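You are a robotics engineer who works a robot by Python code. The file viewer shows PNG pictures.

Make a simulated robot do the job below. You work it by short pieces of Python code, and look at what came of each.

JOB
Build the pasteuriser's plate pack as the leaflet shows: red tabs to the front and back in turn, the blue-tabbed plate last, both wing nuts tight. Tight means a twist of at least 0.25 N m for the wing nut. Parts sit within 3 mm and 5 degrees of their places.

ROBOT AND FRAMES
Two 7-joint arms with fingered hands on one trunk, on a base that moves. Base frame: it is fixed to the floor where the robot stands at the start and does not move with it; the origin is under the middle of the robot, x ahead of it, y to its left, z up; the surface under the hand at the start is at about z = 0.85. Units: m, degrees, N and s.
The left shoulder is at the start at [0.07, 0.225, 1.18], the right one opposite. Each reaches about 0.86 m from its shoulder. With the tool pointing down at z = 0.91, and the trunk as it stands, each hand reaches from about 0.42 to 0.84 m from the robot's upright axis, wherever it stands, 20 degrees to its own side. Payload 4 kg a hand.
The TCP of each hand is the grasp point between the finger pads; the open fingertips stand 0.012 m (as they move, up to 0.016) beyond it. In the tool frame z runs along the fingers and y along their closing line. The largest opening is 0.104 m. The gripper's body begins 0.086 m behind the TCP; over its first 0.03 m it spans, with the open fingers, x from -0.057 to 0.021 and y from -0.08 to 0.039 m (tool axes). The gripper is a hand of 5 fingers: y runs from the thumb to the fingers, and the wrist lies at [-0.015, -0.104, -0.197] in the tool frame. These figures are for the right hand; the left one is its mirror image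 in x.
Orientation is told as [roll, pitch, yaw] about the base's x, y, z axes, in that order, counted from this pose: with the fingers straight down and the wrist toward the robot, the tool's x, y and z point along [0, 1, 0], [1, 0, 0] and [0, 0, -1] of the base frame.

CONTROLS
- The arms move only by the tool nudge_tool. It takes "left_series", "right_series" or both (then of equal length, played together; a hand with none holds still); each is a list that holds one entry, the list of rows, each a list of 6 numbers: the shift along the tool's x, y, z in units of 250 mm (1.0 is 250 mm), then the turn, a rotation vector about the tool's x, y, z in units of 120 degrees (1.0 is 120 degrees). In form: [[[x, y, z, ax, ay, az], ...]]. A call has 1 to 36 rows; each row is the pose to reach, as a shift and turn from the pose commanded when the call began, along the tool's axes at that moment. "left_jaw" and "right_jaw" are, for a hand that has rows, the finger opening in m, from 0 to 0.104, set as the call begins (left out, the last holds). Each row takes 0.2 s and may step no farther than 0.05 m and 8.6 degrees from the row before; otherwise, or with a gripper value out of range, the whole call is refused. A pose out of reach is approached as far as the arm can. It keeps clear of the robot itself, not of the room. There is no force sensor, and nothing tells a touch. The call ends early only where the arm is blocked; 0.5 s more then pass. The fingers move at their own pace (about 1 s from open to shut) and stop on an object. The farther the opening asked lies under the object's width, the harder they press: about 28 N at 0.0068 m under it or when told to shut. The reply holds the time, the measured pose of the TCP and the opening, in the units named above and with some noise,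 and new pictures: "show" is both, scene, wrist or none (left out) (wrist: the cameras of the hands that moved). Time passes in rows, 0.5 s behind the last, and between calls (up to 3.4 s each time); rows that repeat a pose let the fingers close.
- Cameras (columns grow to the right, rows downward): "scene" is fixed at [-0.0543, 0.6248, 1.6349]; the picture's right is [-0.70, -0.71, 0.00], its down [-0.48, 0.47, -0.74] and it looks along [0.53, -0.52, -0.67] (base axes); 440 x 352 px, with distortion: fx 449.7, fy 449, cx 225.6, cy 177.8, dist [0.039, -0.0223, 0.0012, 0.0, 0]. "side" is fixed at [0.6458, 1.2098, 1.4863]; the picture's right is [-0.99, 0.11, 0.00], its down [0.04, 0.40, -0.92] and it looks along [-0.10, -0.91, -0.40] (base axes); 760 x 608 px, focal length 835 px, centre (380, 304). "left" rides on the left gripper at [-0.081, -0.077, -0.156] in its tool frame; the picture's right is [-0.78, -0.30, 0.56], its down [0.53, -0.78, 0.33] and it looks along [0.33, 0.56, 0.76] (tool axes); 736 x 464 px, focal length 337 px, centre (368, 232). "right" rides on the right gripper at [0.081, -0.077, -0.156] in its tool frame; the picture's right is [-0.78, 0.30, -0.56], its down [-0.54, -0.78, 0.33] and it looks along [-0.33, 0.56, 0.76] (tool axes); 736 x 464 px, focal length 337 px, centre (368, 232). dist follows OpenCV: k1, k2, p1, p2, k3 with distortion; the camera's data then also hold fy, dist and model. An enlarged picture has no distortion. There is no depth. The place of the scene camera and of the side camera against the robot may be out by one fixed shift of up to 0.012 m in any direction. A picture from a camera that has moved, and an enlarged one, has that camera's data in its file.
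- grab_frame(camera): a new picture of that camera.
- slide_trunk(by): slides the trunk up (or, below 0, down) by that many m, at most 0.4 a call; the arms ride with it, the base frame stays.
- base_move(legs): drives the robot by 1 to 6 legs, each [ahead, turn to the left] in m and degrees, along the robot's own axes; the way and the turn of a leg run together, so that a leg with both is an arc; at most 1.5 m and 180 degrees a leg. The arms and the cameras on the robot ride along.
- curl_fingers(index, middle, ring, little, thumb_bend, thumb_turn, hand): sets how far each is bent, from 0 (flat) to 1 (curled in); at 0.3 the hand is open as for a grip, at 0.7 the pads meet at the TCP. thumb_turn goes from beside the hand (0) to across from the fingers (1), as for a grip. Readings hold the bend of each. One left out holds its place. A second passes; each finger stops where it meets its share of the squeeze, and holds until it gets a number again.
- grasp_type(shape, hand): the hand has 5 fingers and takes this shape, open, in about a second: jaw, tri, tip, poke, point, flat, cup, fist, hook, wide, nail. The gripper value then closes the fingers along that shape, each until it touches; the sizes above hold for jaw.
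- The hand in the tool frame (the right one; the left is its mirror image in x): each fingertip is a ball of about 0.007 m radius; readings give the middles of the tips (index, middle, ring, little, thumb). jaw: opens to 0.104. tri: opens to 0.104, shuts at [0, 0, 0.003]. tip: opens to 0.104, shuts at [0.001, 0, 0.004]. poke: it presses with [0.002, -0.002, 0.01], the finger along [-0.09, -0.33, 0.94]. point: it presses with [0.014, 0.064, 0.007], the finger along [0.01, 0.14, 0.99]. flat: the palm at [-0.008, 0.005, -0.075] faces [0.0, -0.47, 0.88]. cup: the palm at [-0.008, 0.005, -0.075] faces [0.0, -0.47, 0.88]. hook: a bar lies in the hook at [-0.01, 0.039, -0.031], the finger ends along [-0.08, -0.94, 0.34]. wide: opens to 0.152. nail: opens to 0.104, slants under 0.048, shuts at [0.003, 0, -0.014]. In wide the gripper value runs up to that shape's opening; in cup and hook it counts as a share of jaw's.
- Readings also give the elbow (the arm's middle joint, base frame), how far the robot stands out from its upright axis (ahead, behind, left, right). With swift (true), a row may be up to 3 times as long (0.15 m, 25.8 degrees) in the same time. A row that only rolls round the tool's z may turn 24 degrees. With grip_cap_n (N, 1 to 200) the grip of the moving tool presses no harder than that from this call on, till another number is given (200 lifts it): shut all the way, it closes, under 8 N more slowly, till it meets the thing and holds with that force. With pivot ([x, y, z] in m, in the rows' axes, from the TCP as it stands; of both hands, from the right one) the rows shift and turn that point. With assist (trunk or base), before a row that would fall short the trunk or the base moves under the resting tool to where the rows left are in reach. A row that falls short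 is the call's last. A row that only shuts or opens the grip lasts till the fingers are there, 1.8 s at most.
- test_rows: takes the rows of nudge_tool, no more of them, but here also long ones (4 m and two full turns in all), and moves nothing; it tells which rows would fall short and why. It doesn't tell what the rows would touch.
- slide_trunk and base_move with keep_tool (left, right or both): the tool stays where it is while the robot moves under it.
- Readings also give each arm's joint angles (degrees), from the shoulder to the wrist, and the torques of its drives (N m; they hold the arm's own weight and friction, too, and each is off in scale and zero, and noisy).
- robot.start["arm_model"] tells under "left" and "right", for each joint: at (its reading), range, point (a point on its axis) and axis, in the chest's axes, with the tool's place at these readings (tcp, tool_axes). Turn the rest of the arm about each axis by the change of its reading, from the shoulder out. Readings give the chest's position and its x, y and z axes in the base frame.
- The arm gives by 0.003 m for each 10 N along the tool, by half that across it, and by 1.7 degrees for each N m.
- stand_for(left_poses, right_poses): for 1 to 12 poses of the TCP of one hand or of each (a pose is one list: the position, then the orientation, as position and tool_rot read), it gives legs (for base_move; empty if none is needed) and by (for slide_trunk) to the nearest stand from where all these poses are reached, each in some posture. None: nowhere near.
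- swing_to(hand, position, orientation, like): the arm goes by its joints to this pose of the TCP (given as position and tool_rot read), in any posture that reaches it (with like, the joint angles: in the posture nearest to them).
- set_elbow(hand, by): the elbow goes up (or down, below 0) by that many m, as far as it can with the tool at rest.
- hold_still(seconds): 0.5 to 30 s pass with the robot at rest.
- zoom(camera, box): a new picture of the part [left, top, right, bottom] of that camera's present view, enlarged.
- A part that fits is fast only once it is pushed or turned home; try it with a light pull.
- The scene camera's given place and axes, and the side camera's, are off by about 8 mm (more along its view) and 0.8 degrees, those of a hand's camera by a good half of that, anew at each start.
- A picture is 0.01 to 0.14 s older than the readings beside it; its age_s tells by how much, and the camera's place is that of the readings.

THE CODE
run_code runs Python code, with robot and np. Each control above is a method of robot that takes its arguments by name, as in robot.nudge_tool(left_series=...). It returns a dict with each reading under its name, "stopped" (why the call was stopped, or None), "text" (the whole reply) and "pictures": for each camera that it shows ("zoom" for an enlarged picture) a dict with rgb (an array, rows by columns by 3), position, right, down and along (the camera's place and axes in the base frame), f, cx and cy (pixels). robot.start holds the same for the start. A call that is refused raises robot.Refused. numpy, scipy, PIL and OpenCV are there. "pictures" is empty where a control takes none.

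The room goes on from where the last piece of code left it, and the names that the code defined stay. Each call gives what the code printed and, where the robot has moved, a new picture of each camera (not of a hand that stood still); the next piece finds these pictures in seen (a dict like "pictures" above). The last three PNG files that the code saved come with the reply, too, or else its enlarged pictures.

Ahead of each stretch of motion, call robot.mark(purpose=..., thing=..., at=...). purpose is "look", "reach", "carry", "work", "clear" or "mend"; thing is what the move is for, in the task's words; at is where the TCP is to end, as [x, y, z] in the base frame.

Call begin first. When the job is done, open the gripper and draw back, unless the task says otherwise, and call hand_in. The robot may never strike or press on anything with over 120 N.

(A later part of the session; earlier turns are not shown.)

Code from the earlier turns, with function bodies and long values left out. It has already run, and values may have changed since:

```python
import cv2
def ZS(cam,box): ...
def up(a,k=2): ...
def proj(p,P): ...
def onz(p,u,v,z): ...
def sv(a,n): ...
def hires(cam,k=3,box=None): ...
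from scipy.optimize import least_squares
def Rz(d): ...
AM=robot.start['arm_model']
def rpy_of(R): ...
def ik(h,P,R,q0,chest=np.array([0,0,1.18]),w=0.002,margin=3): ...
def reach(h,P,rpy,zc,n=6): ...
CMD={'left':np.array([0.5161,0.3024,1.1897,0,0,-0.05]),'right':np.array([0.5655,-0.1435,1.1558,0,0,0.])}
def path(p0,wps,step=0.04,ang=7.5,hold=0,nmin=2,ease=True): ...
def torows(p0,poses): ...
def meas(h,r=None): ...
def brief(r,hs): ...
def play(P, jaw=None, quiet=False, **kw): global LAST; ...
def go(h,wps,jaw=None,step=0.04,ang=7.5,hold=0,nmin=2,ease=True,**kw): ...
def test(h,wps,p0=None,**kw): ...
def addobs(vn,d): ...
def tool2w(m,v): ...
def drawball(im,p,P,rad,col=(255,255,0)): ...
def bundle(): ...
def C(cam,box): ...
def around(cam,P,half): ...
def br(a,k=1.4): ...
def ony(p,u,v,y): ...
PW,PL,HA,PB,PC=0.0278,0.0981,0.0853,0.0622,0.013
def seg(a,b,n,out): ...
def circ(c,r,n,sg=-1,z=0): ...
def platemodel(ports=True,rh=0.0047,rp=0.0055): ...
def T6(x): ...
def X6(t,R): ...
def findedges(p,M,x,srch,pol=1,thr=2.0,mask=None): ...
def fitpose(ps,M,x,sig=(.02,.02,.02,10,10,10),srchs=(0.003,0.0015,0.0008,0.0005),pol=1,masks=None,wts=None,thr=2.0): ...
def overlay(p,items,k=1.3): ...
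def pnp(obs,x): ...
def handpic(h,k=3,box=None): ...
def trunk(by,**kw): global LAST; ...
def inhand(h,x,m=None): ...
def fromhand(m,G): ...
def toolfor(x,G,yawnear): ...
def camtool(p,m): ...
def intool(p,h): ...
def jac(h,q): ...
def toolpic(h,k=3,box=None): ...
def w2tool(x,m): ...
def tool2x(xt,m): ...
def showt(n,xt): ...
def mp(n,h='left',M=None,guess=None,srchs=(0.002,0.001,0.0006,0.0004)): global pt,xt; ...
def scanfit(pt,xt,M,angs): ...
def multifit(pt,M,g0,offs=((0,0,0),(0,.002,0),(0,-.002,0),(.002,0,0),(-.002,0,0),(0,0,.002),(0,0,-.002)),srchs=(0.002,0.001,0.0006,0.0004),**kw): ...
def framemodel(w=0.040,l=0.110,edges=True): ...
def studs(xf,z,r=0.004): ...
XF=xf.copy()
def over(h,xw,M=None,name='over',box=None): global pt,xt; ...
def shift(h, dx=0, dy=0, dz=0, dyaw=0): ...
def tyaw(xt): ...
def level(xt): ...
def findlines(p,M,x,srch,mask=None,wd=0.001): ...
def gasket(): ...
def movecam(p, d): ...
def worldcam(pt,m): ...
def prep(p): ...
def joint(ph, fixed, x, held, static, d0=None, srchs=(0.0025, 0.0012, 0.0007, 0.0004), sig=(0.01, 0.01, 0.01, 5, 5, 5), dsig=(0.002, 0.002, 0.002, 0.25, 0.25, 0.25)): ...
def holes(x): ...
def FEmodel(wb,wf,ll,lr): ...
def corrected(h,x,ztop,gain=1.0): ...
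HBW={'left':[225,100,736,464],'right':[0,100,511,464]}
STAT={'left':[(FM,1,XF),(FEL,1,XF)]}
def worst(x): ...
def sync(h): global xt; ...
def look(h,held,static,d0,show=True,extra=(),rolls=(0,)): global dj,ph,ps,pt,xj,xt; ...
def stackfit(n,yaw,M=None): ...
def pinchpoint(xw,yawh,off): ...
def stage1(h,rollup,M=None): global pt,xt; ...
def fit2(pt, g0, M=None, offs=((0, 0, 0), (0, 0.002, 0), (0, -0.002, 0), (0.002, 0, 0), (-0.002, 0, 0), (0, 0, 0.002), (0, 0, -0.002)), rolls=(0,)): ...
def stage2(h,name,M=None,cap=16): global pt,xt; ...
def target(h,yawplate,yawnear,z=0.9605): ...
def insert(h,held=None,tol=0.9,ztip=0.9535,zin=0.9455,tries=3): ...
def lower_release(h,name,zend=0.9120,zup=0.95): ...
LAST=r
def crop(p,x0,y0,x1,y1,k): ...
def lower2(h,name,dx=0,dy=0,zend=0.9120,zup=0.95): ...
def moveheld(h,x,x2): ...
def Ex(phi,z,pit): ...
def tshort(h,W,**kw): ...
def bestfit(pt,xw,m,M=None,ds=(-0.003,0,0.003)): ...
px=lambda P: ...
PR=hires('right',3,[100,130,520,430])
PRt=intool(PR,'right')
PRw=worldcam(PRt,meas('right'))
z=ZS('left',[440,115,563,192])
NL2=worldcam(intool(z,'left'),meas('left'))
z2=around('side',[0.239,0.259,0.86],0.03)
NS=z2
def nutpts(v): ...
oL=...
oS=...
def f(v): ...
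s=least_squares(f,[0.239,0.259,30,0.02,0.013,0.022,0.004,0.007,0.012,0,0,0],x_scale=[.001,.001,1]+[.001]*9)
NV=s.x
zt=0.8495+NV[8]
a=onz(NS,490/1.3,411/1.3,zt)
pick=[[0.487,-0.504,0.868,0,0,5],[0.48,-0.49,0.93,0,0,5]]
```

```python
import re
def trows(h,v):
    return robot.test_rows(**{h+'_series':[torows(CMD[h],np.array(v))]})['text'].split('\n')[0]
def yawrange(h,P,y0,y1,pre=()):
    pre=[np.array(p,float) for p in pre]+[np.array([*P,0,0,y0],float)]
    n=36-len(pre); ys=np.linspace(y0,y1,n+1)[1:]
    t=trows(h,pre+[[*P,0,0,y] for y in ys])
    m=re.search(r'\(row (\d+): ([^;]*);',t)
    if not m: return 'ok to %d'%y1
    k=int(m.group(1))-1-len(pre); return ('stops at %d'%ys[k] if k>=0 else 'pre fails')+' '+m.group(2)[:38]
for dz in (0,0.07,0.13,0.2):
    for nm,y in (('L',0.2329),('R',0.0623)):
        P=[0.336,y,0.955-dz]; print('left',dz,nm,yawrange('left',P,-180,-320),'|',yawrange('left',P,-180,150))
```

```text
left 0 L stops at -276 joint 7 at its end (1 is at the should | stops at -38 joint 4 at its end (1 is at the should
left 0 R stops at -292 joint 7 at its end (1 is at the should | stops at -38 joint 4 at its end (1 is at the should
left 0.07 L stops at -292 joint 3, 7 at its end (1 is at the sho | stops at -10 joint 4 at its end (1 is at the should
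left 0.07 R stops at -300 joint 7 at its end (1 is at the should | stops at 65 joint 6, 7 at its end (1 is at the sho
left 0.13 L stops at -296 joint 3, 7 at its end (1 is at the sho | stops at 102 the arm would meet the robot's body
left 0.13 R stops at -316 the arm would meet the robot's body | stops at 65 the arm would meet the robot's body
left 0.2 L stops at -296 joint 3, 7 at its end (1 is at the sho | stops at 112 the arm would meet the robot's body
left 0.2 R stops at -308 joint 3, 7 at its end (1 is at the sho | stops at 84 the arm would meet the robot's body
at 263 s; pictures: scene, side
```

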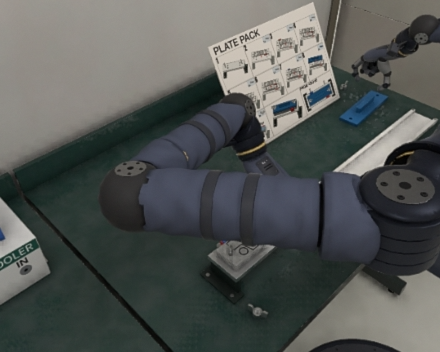

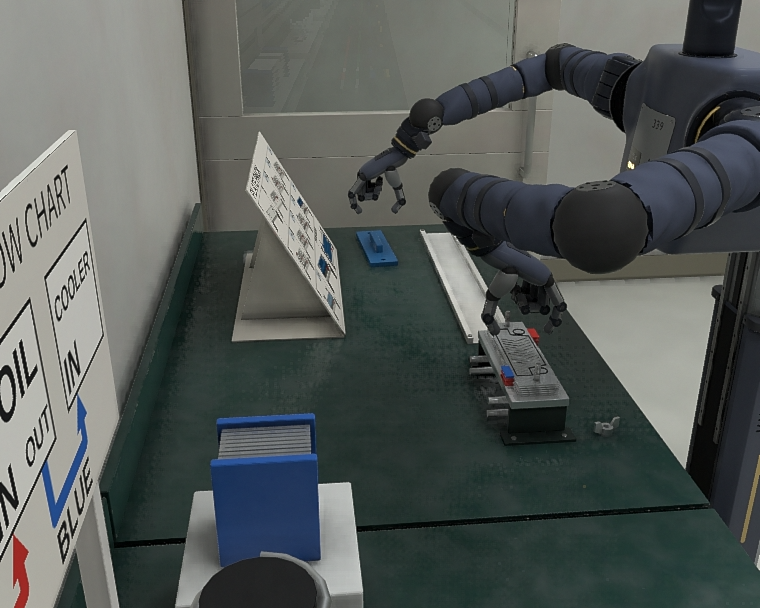

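```python
for dz in (0,0.07,0.13,0.2):
    P=[0.336,0.0623,0.955-dz]; pre=[[0.45,-0.35,0.98-dz,0,0,0],[0.40,-0.15,0.98-dz,0,0,0]]
    print('right',dz,yawrange('right',P,0,180,pre),'|',yawrange('right',P,0,-300,pre))
    P=[0.602,-0.566,0.855-dz]; print('   nut',yawrange('right',P,0,180),'|',yawrange('right',P,0,-200))
z2=around('scene',[0.602,-0.566,0.86],0.04); sv(up(br(z2['rgb']),1.5),'a.png'); NRs=z2
```

```text
right 0 stops at 163 joint 3, 5 at its end (1 is at the sho | stops at -109 the arm would meet the other arm
   nut pre fails joint 7 at its end (1 is at the should | pre fails joint 7 at its end (1 is at the should
right 0.07 stops at 141 joint 3, 5 at its end (1 is at the sho | stops at -54 the arm would meet the other arm
   nut pre fails joint 7 at its end (1 is at the should | pre fails joint 7 at its end (1 is at the should
right 0.13 stops at 125 joint 3, 5 at its end (1 is at the sho | stops at -45 the arm would meet the other arm
   nut pre fails joint 7 at its end (1 is at the should | pre fails joint 7 at its end (1 is at the should
right 0.2 pre fails joint 5 at its end (1 is at the should | pre fails joint 5 at its end (1 is at the should
   nut pre fails joint 7 at its end (1 is at the should | pre fails joint 7 at its end (1 is at the should
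at 263 s; pictures: scene, side, a.png
```

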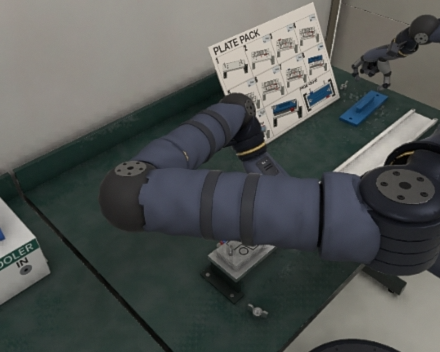

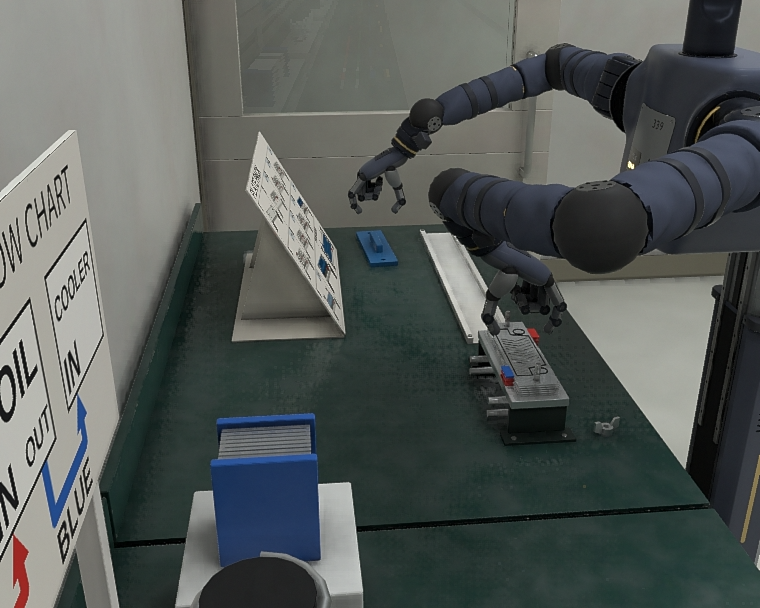

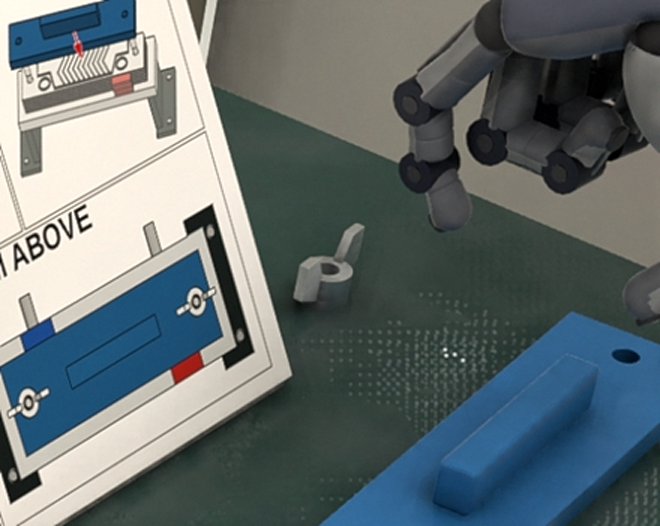

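```python
print(np.linalg.norm(onz(PRw,306,428,0.8595)-onz(PRw,355,428,0.8595)))
print([(type(m),k,xs) for m,k,xs in STAT['left']])
```

```text
0.009729792109039296
[(<class 'list'>, 1, array([ 0.3362,  0.1476,  0.9094,  0.003 ,  0.0001, -0.0955]))]
at 263 s; pictures: none, as the robot has not moved
```

```python
def covermodel(W=0.029,L=0.100,rh=0.0048,hw=0.0065,hl=0.045,hh=0.016,T=0.010,bottom=(-1,)):
    M=seg((W,-L,0),(W,L,0),36,(1,0,0))+seg((-W,-L,0),(-W,L,0),36,(-1,0,0))+seg((-W,L,0),(W,L,0),16,(0,1,0))+seg((-W,-L,0),(W,-L,0),16,(0,-1,0))
    M+=circ((0,HA),rh,20)+circ((0,-HA),rh,20)
    M+=seg((hw,-hl,hh),(hw,hl,hh),16,(1,0,0))+seg((-hw,-hl,hh),(hw,-hl,hh),4,(0,-1,0))+seg((-hw,hl,hh),(hw,hl,hh),4,(0,1,0))+seg((-hw,-hl,hh),(-hw,hl,hh),16,(-1,0,0))
    for s in bottom: M+=seg((s*W,-L,-T),(s*W,L,-T),24,(s,0,0))
    return [np.array(a) for a in zip(*M)]
def blue(p):
    p['g']=cv2.GaussianBlur(p['rgb'][:,:,2].astype(np.float32)*1.5,(0,0),1.0); return p
blue(PRw); res=[]
for W_ in (0.0285,0.029,0.0295):
  for L_ in (0.099,0.100,0.101):
    CM=covermodel(W_,L_); x=fitpose([PRw],CM,[0.4869,-0.5042,0.8595,0,0,5.1],pol=0,thr=1.2,srchs=(0.002,0.001,0.0005,0.0003)); print(W_,L_,x,fitpose.n); res.append((fitpose.n,W_,L_,x))
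n_,W_,L_,xK=max(res,key=lambda r:r[0]); CM=covermodel(W_,L_)
sv(overlay(PRw,[(CM,xK,(255,255,0))],1.6),'a.png')
for u in [(311/1.5,260/1.5),(357/1.5,226/1.5)]: print(onz(NRs,*u,0.8714))
print(onz(NRs,330/1.5,268/1.5,0.8613), onz(PRw,936,316,0.8613))
```

```text
0.0285 0.099 [ 0.4845 -0.5029  0.8643  1.5233  1.0454  5.0247] 70
0.0285 0.1 [ 0.4847 -0.5038  0.8639  1.5246  0.9378  5.029 ] 82
0.0285 0.101 [ 0.4848 -0.5037  0.8634  1.8487  0.8199  5.166 ] 80
0.029 0.099 [ 0.4852 -0.504   0.8617  0.7751  1.3257  4.6929] 83
0.029 0.1 [ 0.4851 -0.5039  0.862   0.8132  1.4136  4.7015] 86
0.029 0.101 [ 0.4855 -0.5046  0.861   0.739   1.0303  4.6872] 69
0.0295 0.099 [ 0.4856 -0.5041  0.8605  0.08    2.7564  4.382 ] 92
0.0295 0.1 [ 0.4855 -0.5037  0.8607 -0.0926  2.8076  4.3059] 103
0.0295 0.101 [ 0.4859 -0.5047  0.8594 -0.1548  1.849   4.2878] 94
[ 0.5984 -0.5448  0.8714]
[ 0.6004 -0.577   0.8714]
[ 0.5989 -0.5606  0.8613] [ 0.6    -0.5617  0.8613]
at 263 s; pictures: a.png
```

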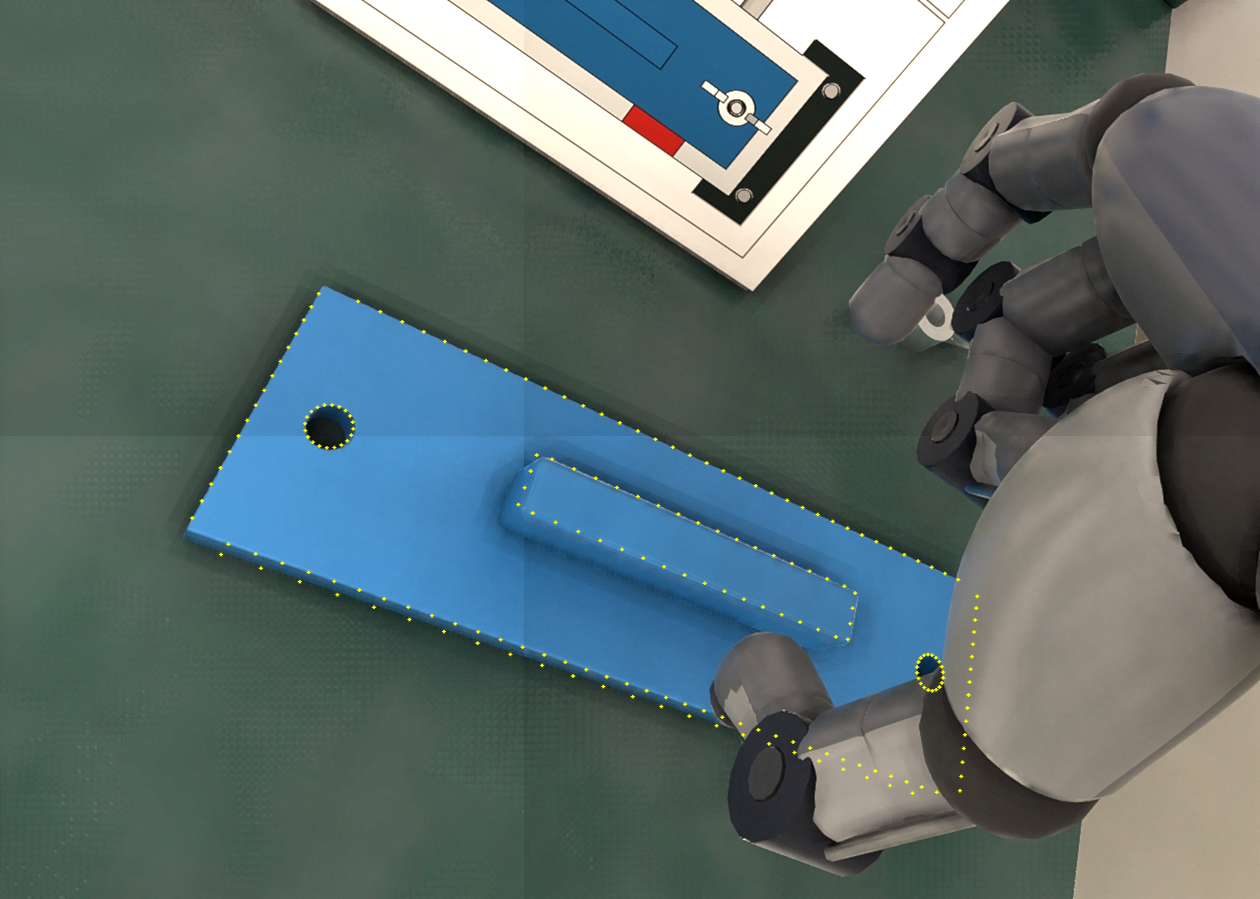

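```python
KS=around('side',[0.485,-0.49,0.865],0.06); sv(up(br(KS['rgb'])[150:460,230:530],3),'a.png')
KC=around('scene',[0.485,-0.50,0.865],0.10); sv(up(br(KC['rgb']),2.5),'b.png'); print(KC['rgb'].shape)
sv(up(br(PRw['rgb'],1.8)[270:640,170:640],2.5),'c.png')
```

```text
(351, 440, 3)
at 263 s; pictures: a.png, b.png, c.png
```

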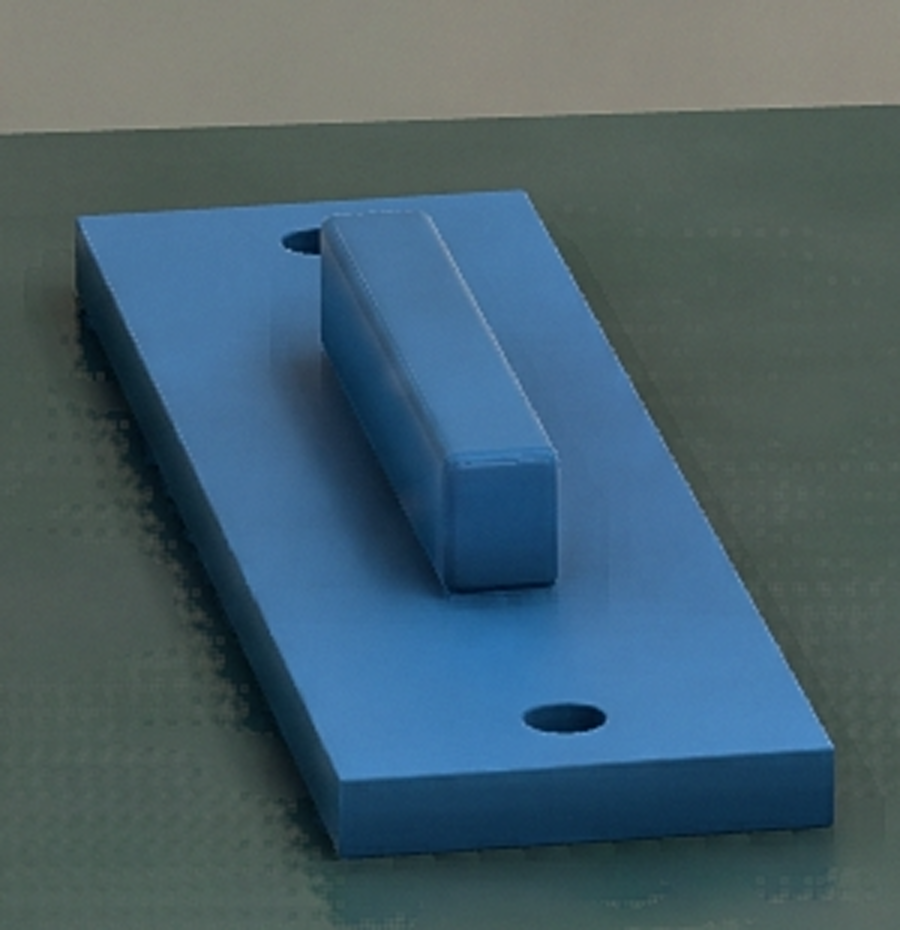

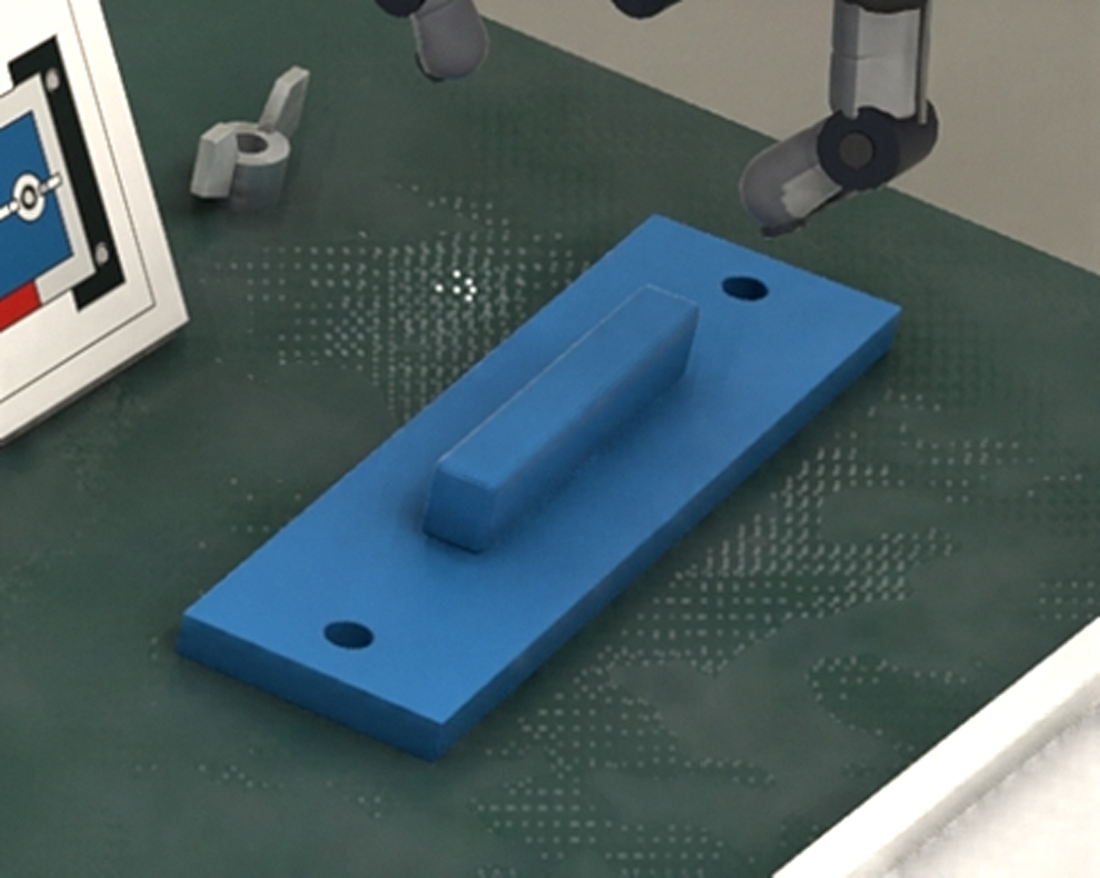

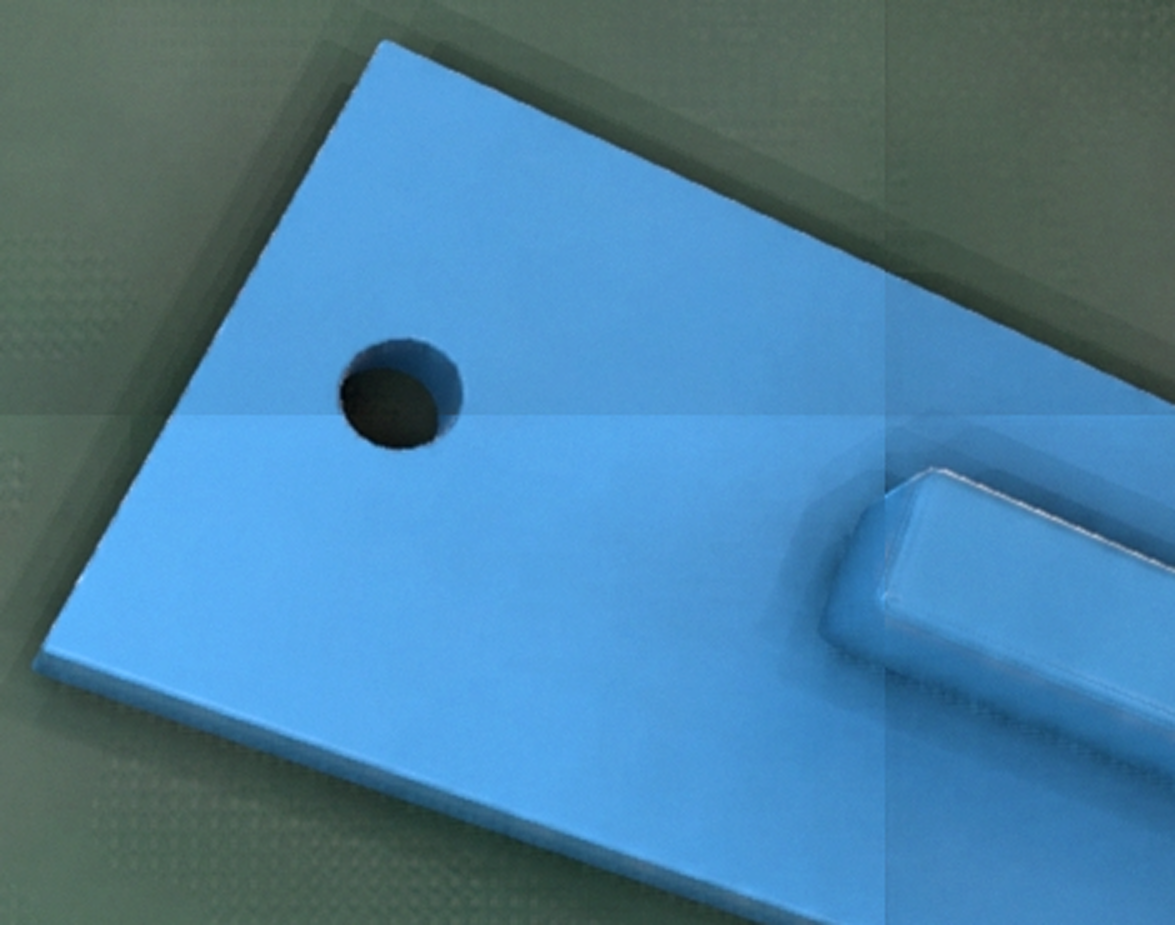

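```python
def kp(v,k):
    x,y,z,yaw,W,L,T,hw,hl,hh=v[:10]
    d={'c':(W,L,0),'b':(W,L,-T),'h':(0,HA,0),'t':(hw,hl,hh),'u':(hw,hl,0)}[k[0]]
    return Rz(yaw)@np.array([d[0]*k[1],d[1]*k[2],d[2]])+[x,y,z]
oS={('c',1,1):(340,780),('c',-1,1):(834,747),('b',1,1):(339,857),('b',-1,1):(833,824),('c',1,-1):(78,216),('c',-1,-1):(527,190),('h',0,1):(565,718),('t',1,1):(446,455),('t',-1,1):(559,449),('u',1,1):(445,594),('u',-1,1):(557,587),('t',1,-1):(322,214)}
oC={('c',1,1):(185,614),('c',-1,1):(441,724),('b',1,1):(177,651),('b',-1,1):(433,762),('c',1,-1):(655,214),('c',-1,-1):(902,309),('h',0,1):(349,635),('h',0,-1):(745,288),('t',1,1):(437,462),('t',-1,-1):(700,304),('t',1,-1):(647,284)}
oH={('c',1,1):(384,38),('c',-1,1):(45,644),('b',-1,1):(32,668),('h',0,1):(401,394),('t',1,1):(932,464)}
def f(v):
    r=[]
    for k,u in oS.items(): r+=list(proj(KS,kp(v,k)+v[10:13])[0]-(np.array(u)/3+[230,150]))
    for k,u in oC.items(): r+=list(proj(KC,kp(v,k)+v[13:16])[0]-np.array(u)/2.5)
    for k,u in oH.items(): r+=list(0.7*(proj(PRw,kp(v,k))[0]-(np.array(u)/2.5+[170,270])))
    r+=list(0.3*(proj(PRw,kp(v,('t',1,-1)))[0]-[859,592]))
    return np.r_[r,v[10:16]/0.002]
s=least_squares(f,[0.4869,-0.5042,0.8595,5,0.029,0.1,0.01,0.0065,0.045,0.016]+[0]*6,x_scale=[.001]*3+[1]+[.001]*12); print(np.round(s.x,4),np.sqrt(np.mean(s.fun**2))); KV=s.x
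print(np.linalg.norm(onz(KS,523/3+230,718/3+150,0.8595)-onz(KS,607/3+230,718/3+150,0.8595)))
```

```text
[ 0.4857 -0.504   0.8598  4.3749  0.0289  0.1001  0.0096  0.0066  0.0442  0.0179 -0.0006  0.0005 -0.0005 -0.0003 -0.0001 -0.0012] 0.4476009533628319
0.009744738653594183
at 263 s; pictures: none, as the robot has not moved
```

```python
CM=covermodel(0.029,0.100,0.0049,0.0066,0.0442,0.018,0.0098); xK=np.array([0.4857,-0.504,0.8598,0,0,4.4])
WL=[[0.328,0.19,0.988,0,0,-183],[0.275,0.33,0.99,0,0,-197],[0.24,0.42,0.97,0,0,-205]]
WR=[[0.4857,-0.503,0.905,0,0,4.4],[0.4857,-0.504,0.886,0,0,4.4]]
print(tshort('left',WL+[[0.24,0.30,0.95,0,0,-240],[0.2396,0.2571,0.90,0,0,-252.6],[0.2396,0.2571,0.862,0,0,-252.6]],step=0.04)); print(tshort('right',WR))
robot.mark(purpose='reach',thing='cover',at=[0.4857,-0.504,0.875])
r=robot.grasp_type(shape='tri',hand='right'); LAST=r; print(r['right_fingertips'],r['right_finger_gap'])
vL=path(CMD['left'],WL,0.04,7); vR=path(CMD['right'],WR,0.04,7,nmin=len(vL))
r=play({'left':vL,'right':vR},{'right':0.034},grip_cap_n=200); print(r['right_fingertips'])
h='right'; pt=blue(toolpic(h,3,HBW[h])); xt=multifit(pt,CM,w2tool(xK,meas(h)),pol=0,thr=1.2); showt('over',xt); print(tool2x(xt,meas(h)))
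sv(overlay(pt,[(CM,xt,(255,255,0))],1.6),'a.png')
```

```text
left hand would fall short: row 13, 14, 15 (row 13: joint 4, 6 at its end (1 is at the shoulder); short by 0.006 m and 2.0 degrees; another posture of the arm reaches the last pose; with assist the robot looks for a place from which the rows are in reach)
every row is in reach
[[0.0086, 0.0566, 0.0043], [-0.0088, 0.054, 0.0039], [-0.0247, -0.0072, -0.0552], [-0.0354, -0.0085, -0.0618], [0.0018, -0.0586, 0.0022]] 0.0957
left t 266.1 at [  0.2392   0.4196   0.9674   0.3     -0.1    154.9   ] err mm [-0.8 -0.4 -2.6] deg [ 0.3 -0.1 -0.1] gap 0.0639 stopped None
   tips [-0.0002, 0.0382, -0.0017] [0.0087, -0.0025, -0.0465] [-0.0001, -0.0401, -0.0025] q [82.9, 89.9, -97.4, 131.6, 92.0, -114.3, -161.0] chest z 1.2309
   tau [4.49, -0.55, 4.47, 0.69, -0.05, -0.85, 0.03]
right t 266.1 at [ 0.4847 -0.5055  0.8868  0.      0.2     4.2   ] err mm [-1.  -1.5  0.8] deg [ 0.   0.2 -0.2] gap 0.0336 stopped None
   tips [0.0082, 0.0238, 0.0034] [-0.0089, 0.0241, 0.0042] [0.0002, -0.0249, 0.0024] q [99.3, 86.4, -126.6, 95.5, -98.9, 26.2, -169.7] chest z 1.2309
   tau [7.6, -3.12, 6.15, -0.06, -0.14, -0.89, 0.02]
[[0.0082, 0.0238, 0.0034], [-0.0089, 0.0241, 0.0042], [-0.0254, -0.0068, -0.056], [-0.0354, -0.0085, -0.0618], [0.0002, -0.0249, 0.0024]]
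over tool mm [ 1.85  0.69 24.99] rpy(tool level) [-0.4  -0.38  0.04] n 127
[ 0.4852 -0.5036  0.8618 -0.3997 -0.1784  4.2413]
at 266 s; pictures: scene, right, left, side, a.png
```

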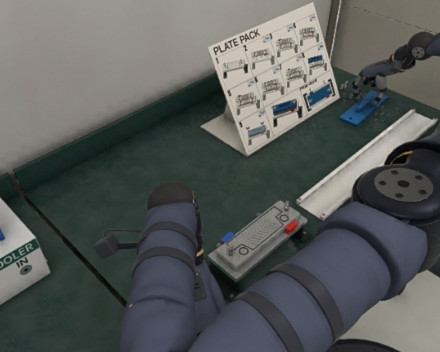

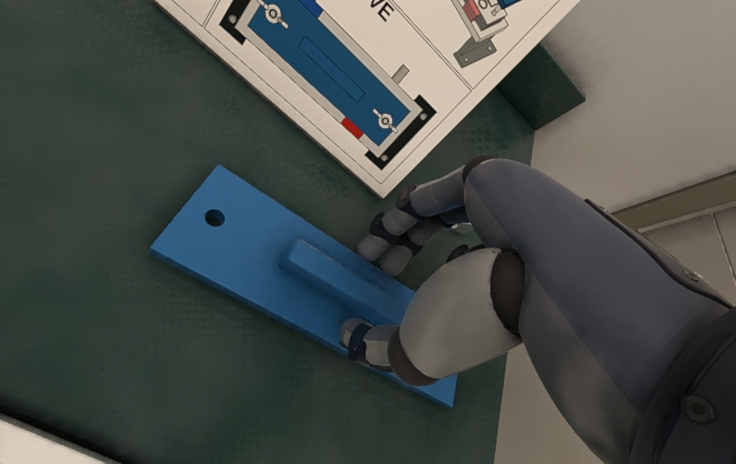

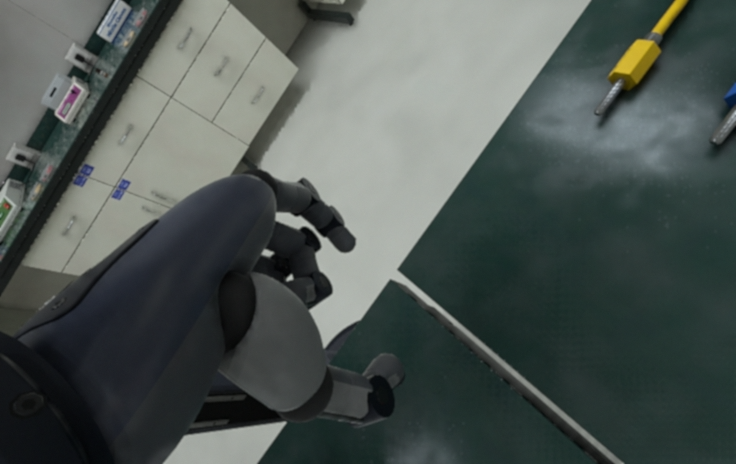

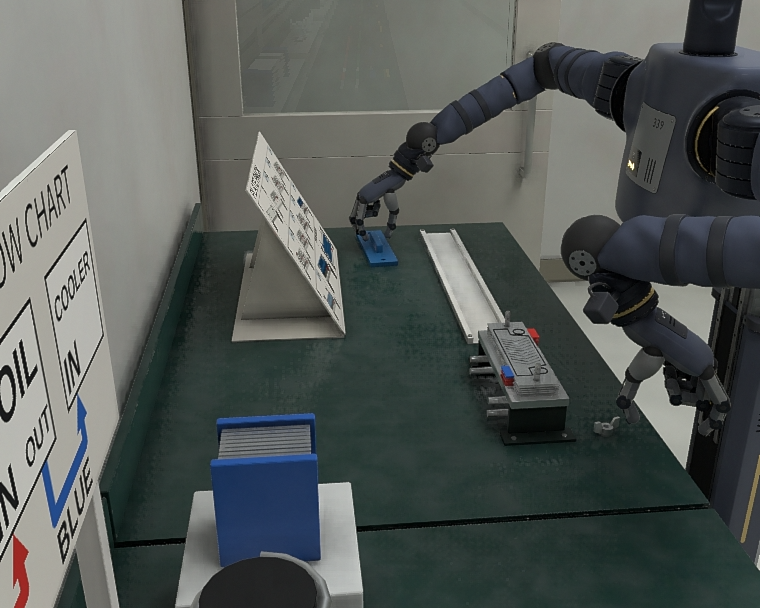

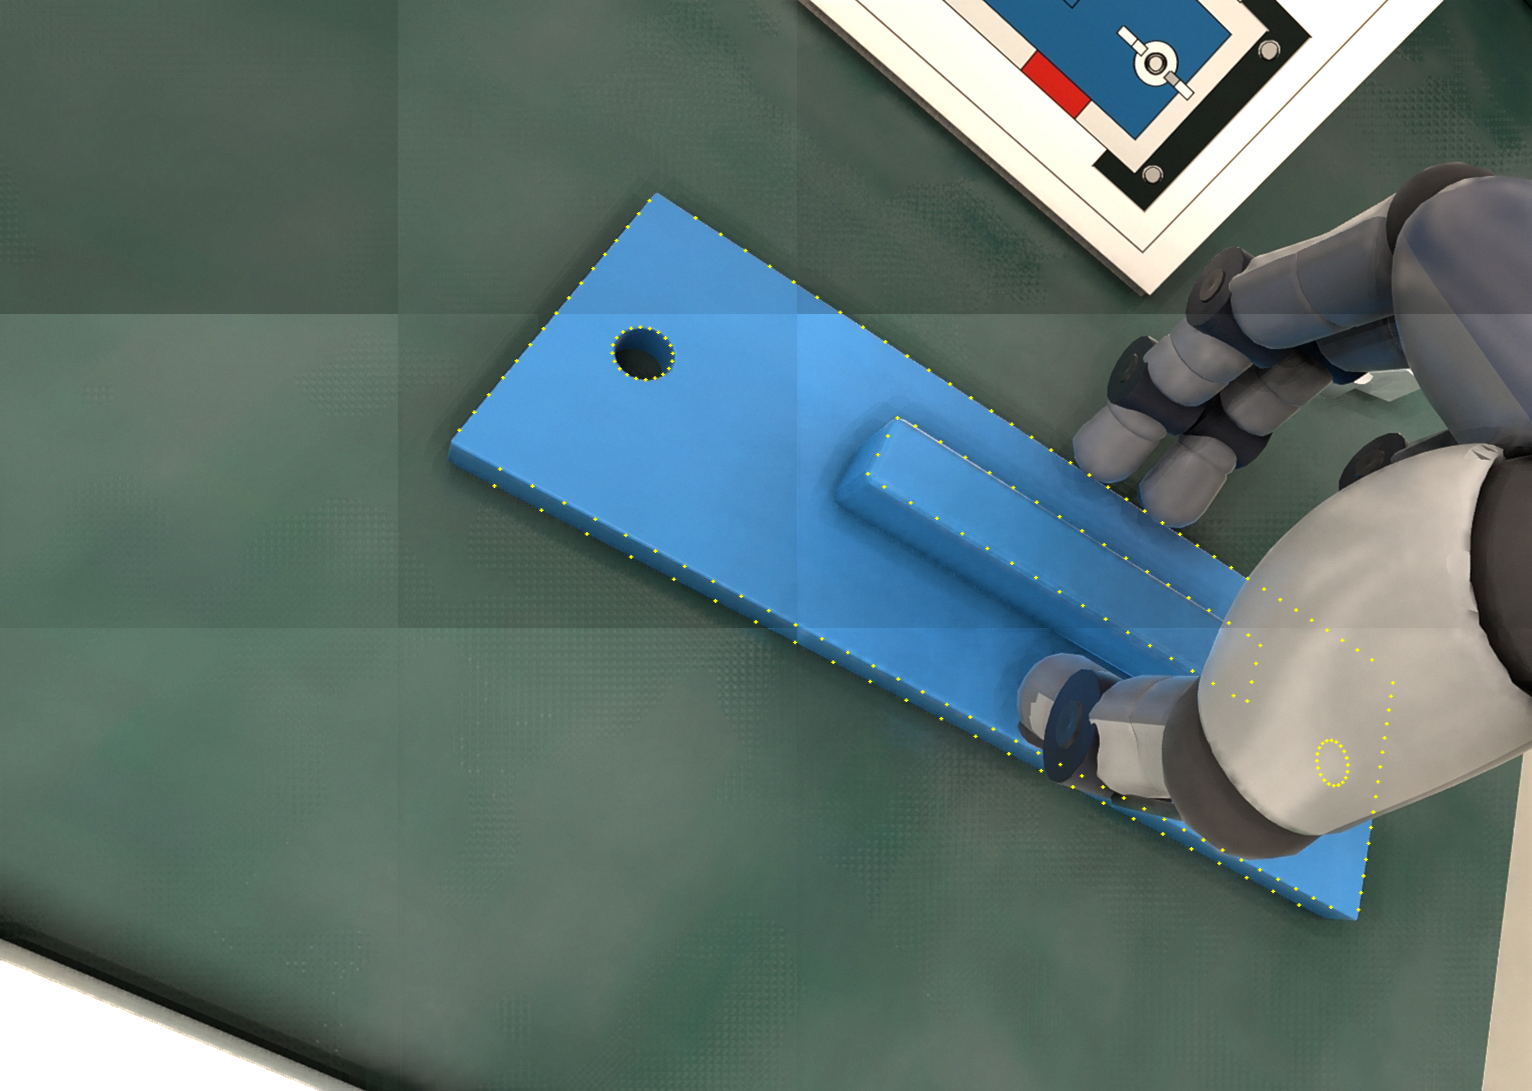

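```python
p=shift(h,xt[0],xt[1]+0.0003,xt[2]-0.0142,0)
WP=[[p[0],p[1],0.90,0,0,4],[0.465,-0.43,0.96,0,0,2],[0.41,-0.15,0.995,0,0,0],[0.35,0.10,0.995,0,0,0],[0.336,0.147,0.985,0,0,0]]
print(tshort(h,[p]+WP+[[0.336,0.147,0.95,0,0,0]],step=0.035))
go(h,[p],step=0.007)
r=go(h,[p],jaw=0.0,grip_cap_n=200,nmin=1); print(r['right_fingertips'])
g0=xt.copy(); g0[:3]=[0,0,0.0142]; pt=blue(toolpic(h,3,HBW[h])); xt=multifit(pt,CM,g0,pol=0,thr=1.2); showt('gripped',xt); print(tool2x(xt,meas(h)))
sv(overlay(pt,[(CM,xt,(255,255,0))],1.6),'a.png')
```

```text
every row is in reach
right t 266.9 at [ 0.4857 -0.5021  0.8744  0.      0.2     4.2   ] err mm [-0.8 -0.  -0.8] deg [ 0.   0.2 -0.2] gap 0.0336 stopped None
   tips [0.0082, 0.0238, 0.0034] [-0.0089, 0.0241, 0.0042] [0.0002, -0.0249, 0.0024] q [98.1, 85.5, -126.8, 95.2, -100.0, 24.9, -168.2] chest z 1.2276
   tau [8.96, -1.82, 6.07, 0.05, -0.25, -0.84, 0.05]
right t 268.6 at [ 0.4862 -0.5021  0.8761  0.      0.2     4.1   ] err mm [-0.3 -0.   0.9] deg [ 0.   0.2 -0.3] gap 0.0059 stopped None
   tips [0.009, 0.0091, 0.0035] [-0.0043, 0.0101, 0.0034] [0.0002, -0.013, 0.0027] q [98.1, 85.5, -126.8, 95.2, -100.1, 24.9, -168.0] chest z 1.2276
   tau [8.23, -2.22, 6.42, 0.8, -0.1, -0.82, -0.03]
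[[0.009, 0.0091, 0.0035], [-0.0043, 0.0101, 0.0034], [-0.0258, -0.0075, -0.0596], [-0.0359, -0.0085, -0.0654], [0.0002, -0.013, 0.0027]]
gripped tool mm [ 0.66 -1.86 14.11] rpy(tool level) [-0.45 -0.44  1.01] n 135
[ 0.4843 -0.5016  0.862  -0.4462 -0.2382  5.109 ]
at 269 s; pictures: scene, right, side, a.png
```

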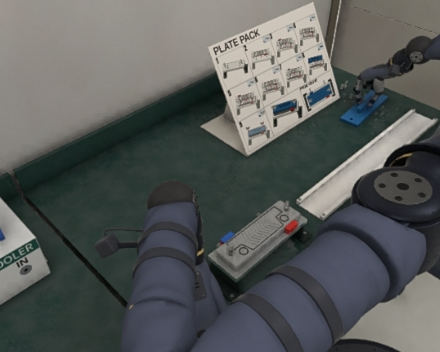

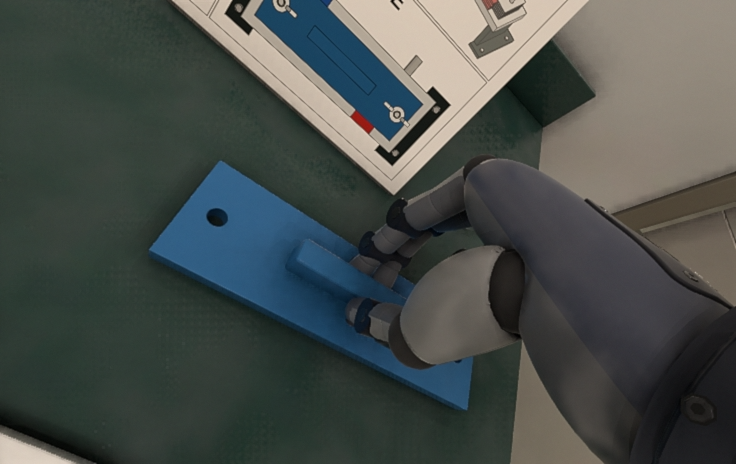

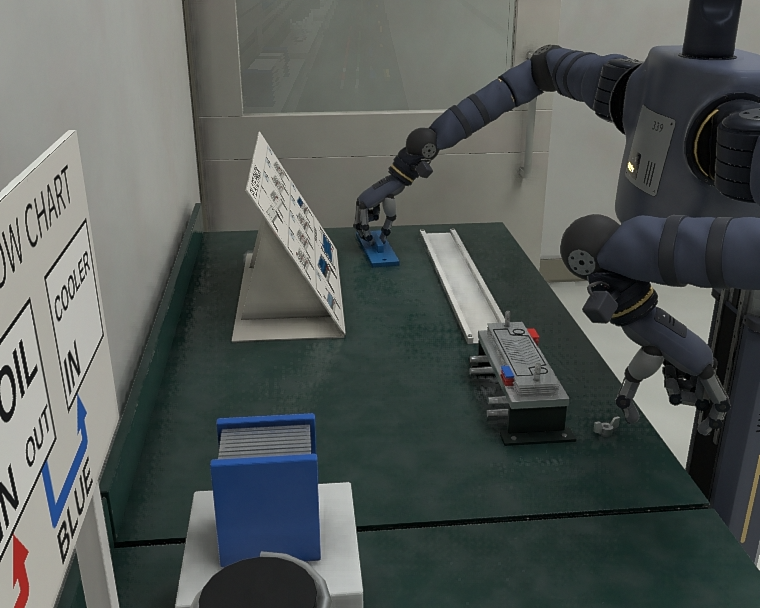

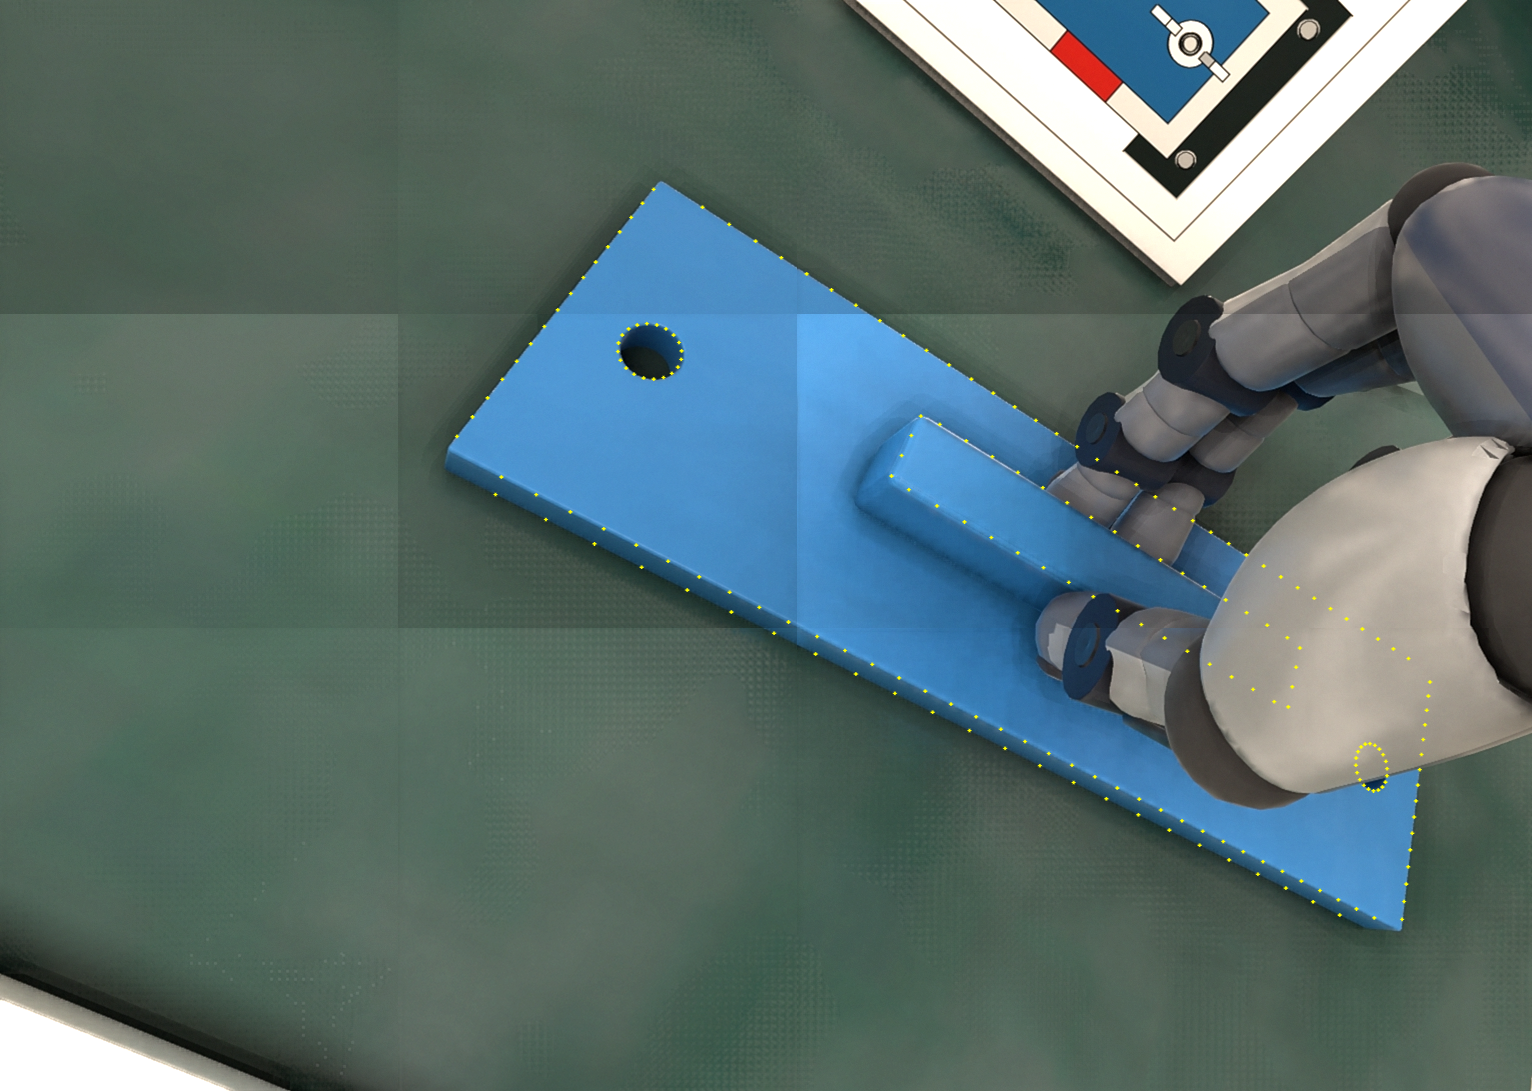

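```python
robot.mark(purpose='carry',thing='cover',at=[0.336,0.147,0.953])
c=CMD[h].copy(); p=c.copy(); p[2]=0.90; p[0]-=0.002; p[5]=3.5
go(h,[p],step=0.012)
x0=xt.copy(); pt=blue(toolpic(h,3,HBW[h])); xt=multifit(pt,CM,xt,pol=0,thr=1.2); showt('lifted',xt)
if fitpose.n>90 and np.abs(xt[:3]-x0[:3]).max()<0.002:
    tg=toolfor([XF[0],XF[1],0.975,0,0,XF[5]],T6(xt),0); print(tg)
    WP=[[0.465,-0.43,0.96,0,0,2],[0.41,-0.15,1.0,0,0,0],[0.35,0.10,1.0,tg[3],tg[4],tg[5]],tg]
    t=tshort(h,WP,step=0.035); print(t)
    if 'short' not in t:
        go(h,WP,step=0.035)
        pt=blue(toolpic(h,3,HBW[h])); xt=multifit(pt,CM,xt,pol=0,thr=1.2); showt('over',xt); print(tool2x(xt,meas(h)))
        ps=around('side',[0.336,0.147,0.95],0.055); sv(up(overlay(ps,[(CM,tool2x(xt,meas(h)),(255,255,0))],1.3),1.4),'b.png')
sv(overlay(pt,[(CM,xt,(255,255,0))],1.4),'a.png')
```

```text
right t 270.0 at [ 0.4844 -0.5045  0.8995 -0.3     0.      3.7   ] err mm [-0.1 -2.4 -0.5] deg [-0.3  0.   0.2] gap 0.0059 stopped None
   tips [0.009, 0.0087, 0.0043] [-0.0097, 0.0101, 0.0041] [-0.0002, -0.0127, 0.0037] q [100.3, 88.3, -123.9, 97.9, -101.2, 30.1, -168.0] chest z 1.2276
   tau [9.81, -3.56, 8.13, 0.05, -0.04, -1.14, 0.04]
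lifted tool mm [-1.27 -2.06 14.51] rpy(tool level) [-1.37  0.77  2.55] n 125
[ 0.3381  0.1484  0.9896  1.4022 -0.7077 -2.6584]
every row is in reach
right t 274.9 at [ 0.3379  0.1499  0.9909  1.4    -0.7    -2.5   ] err mm [-0.2  1.5  1.3] deg [-0.   0.   0.2] gap 0.0062 stopped None
   tips [0.0037, 0.0093, 0.0034] [-0.0103, 0.0078, 0.0035] [0.0008, -0.0145, 0.003] q [89.2, -12.9, -97.5, 111.4, -124.7, 105.0, -55.1] chest z 1.2279
   tau [14.21, 0.3, 7.29, 0.83, -1.14, 0.52, 0.1]
over tool mm [-0.69 -4.16 14.86] rpy(tool level) [-2.15 -4.49  2.81] n 25
[ 0.3339  0.1497  0.976  -0.7777 -5.2517  0.1987]
at 275 s; pictures: scene, right, side, b.png, a.png
```

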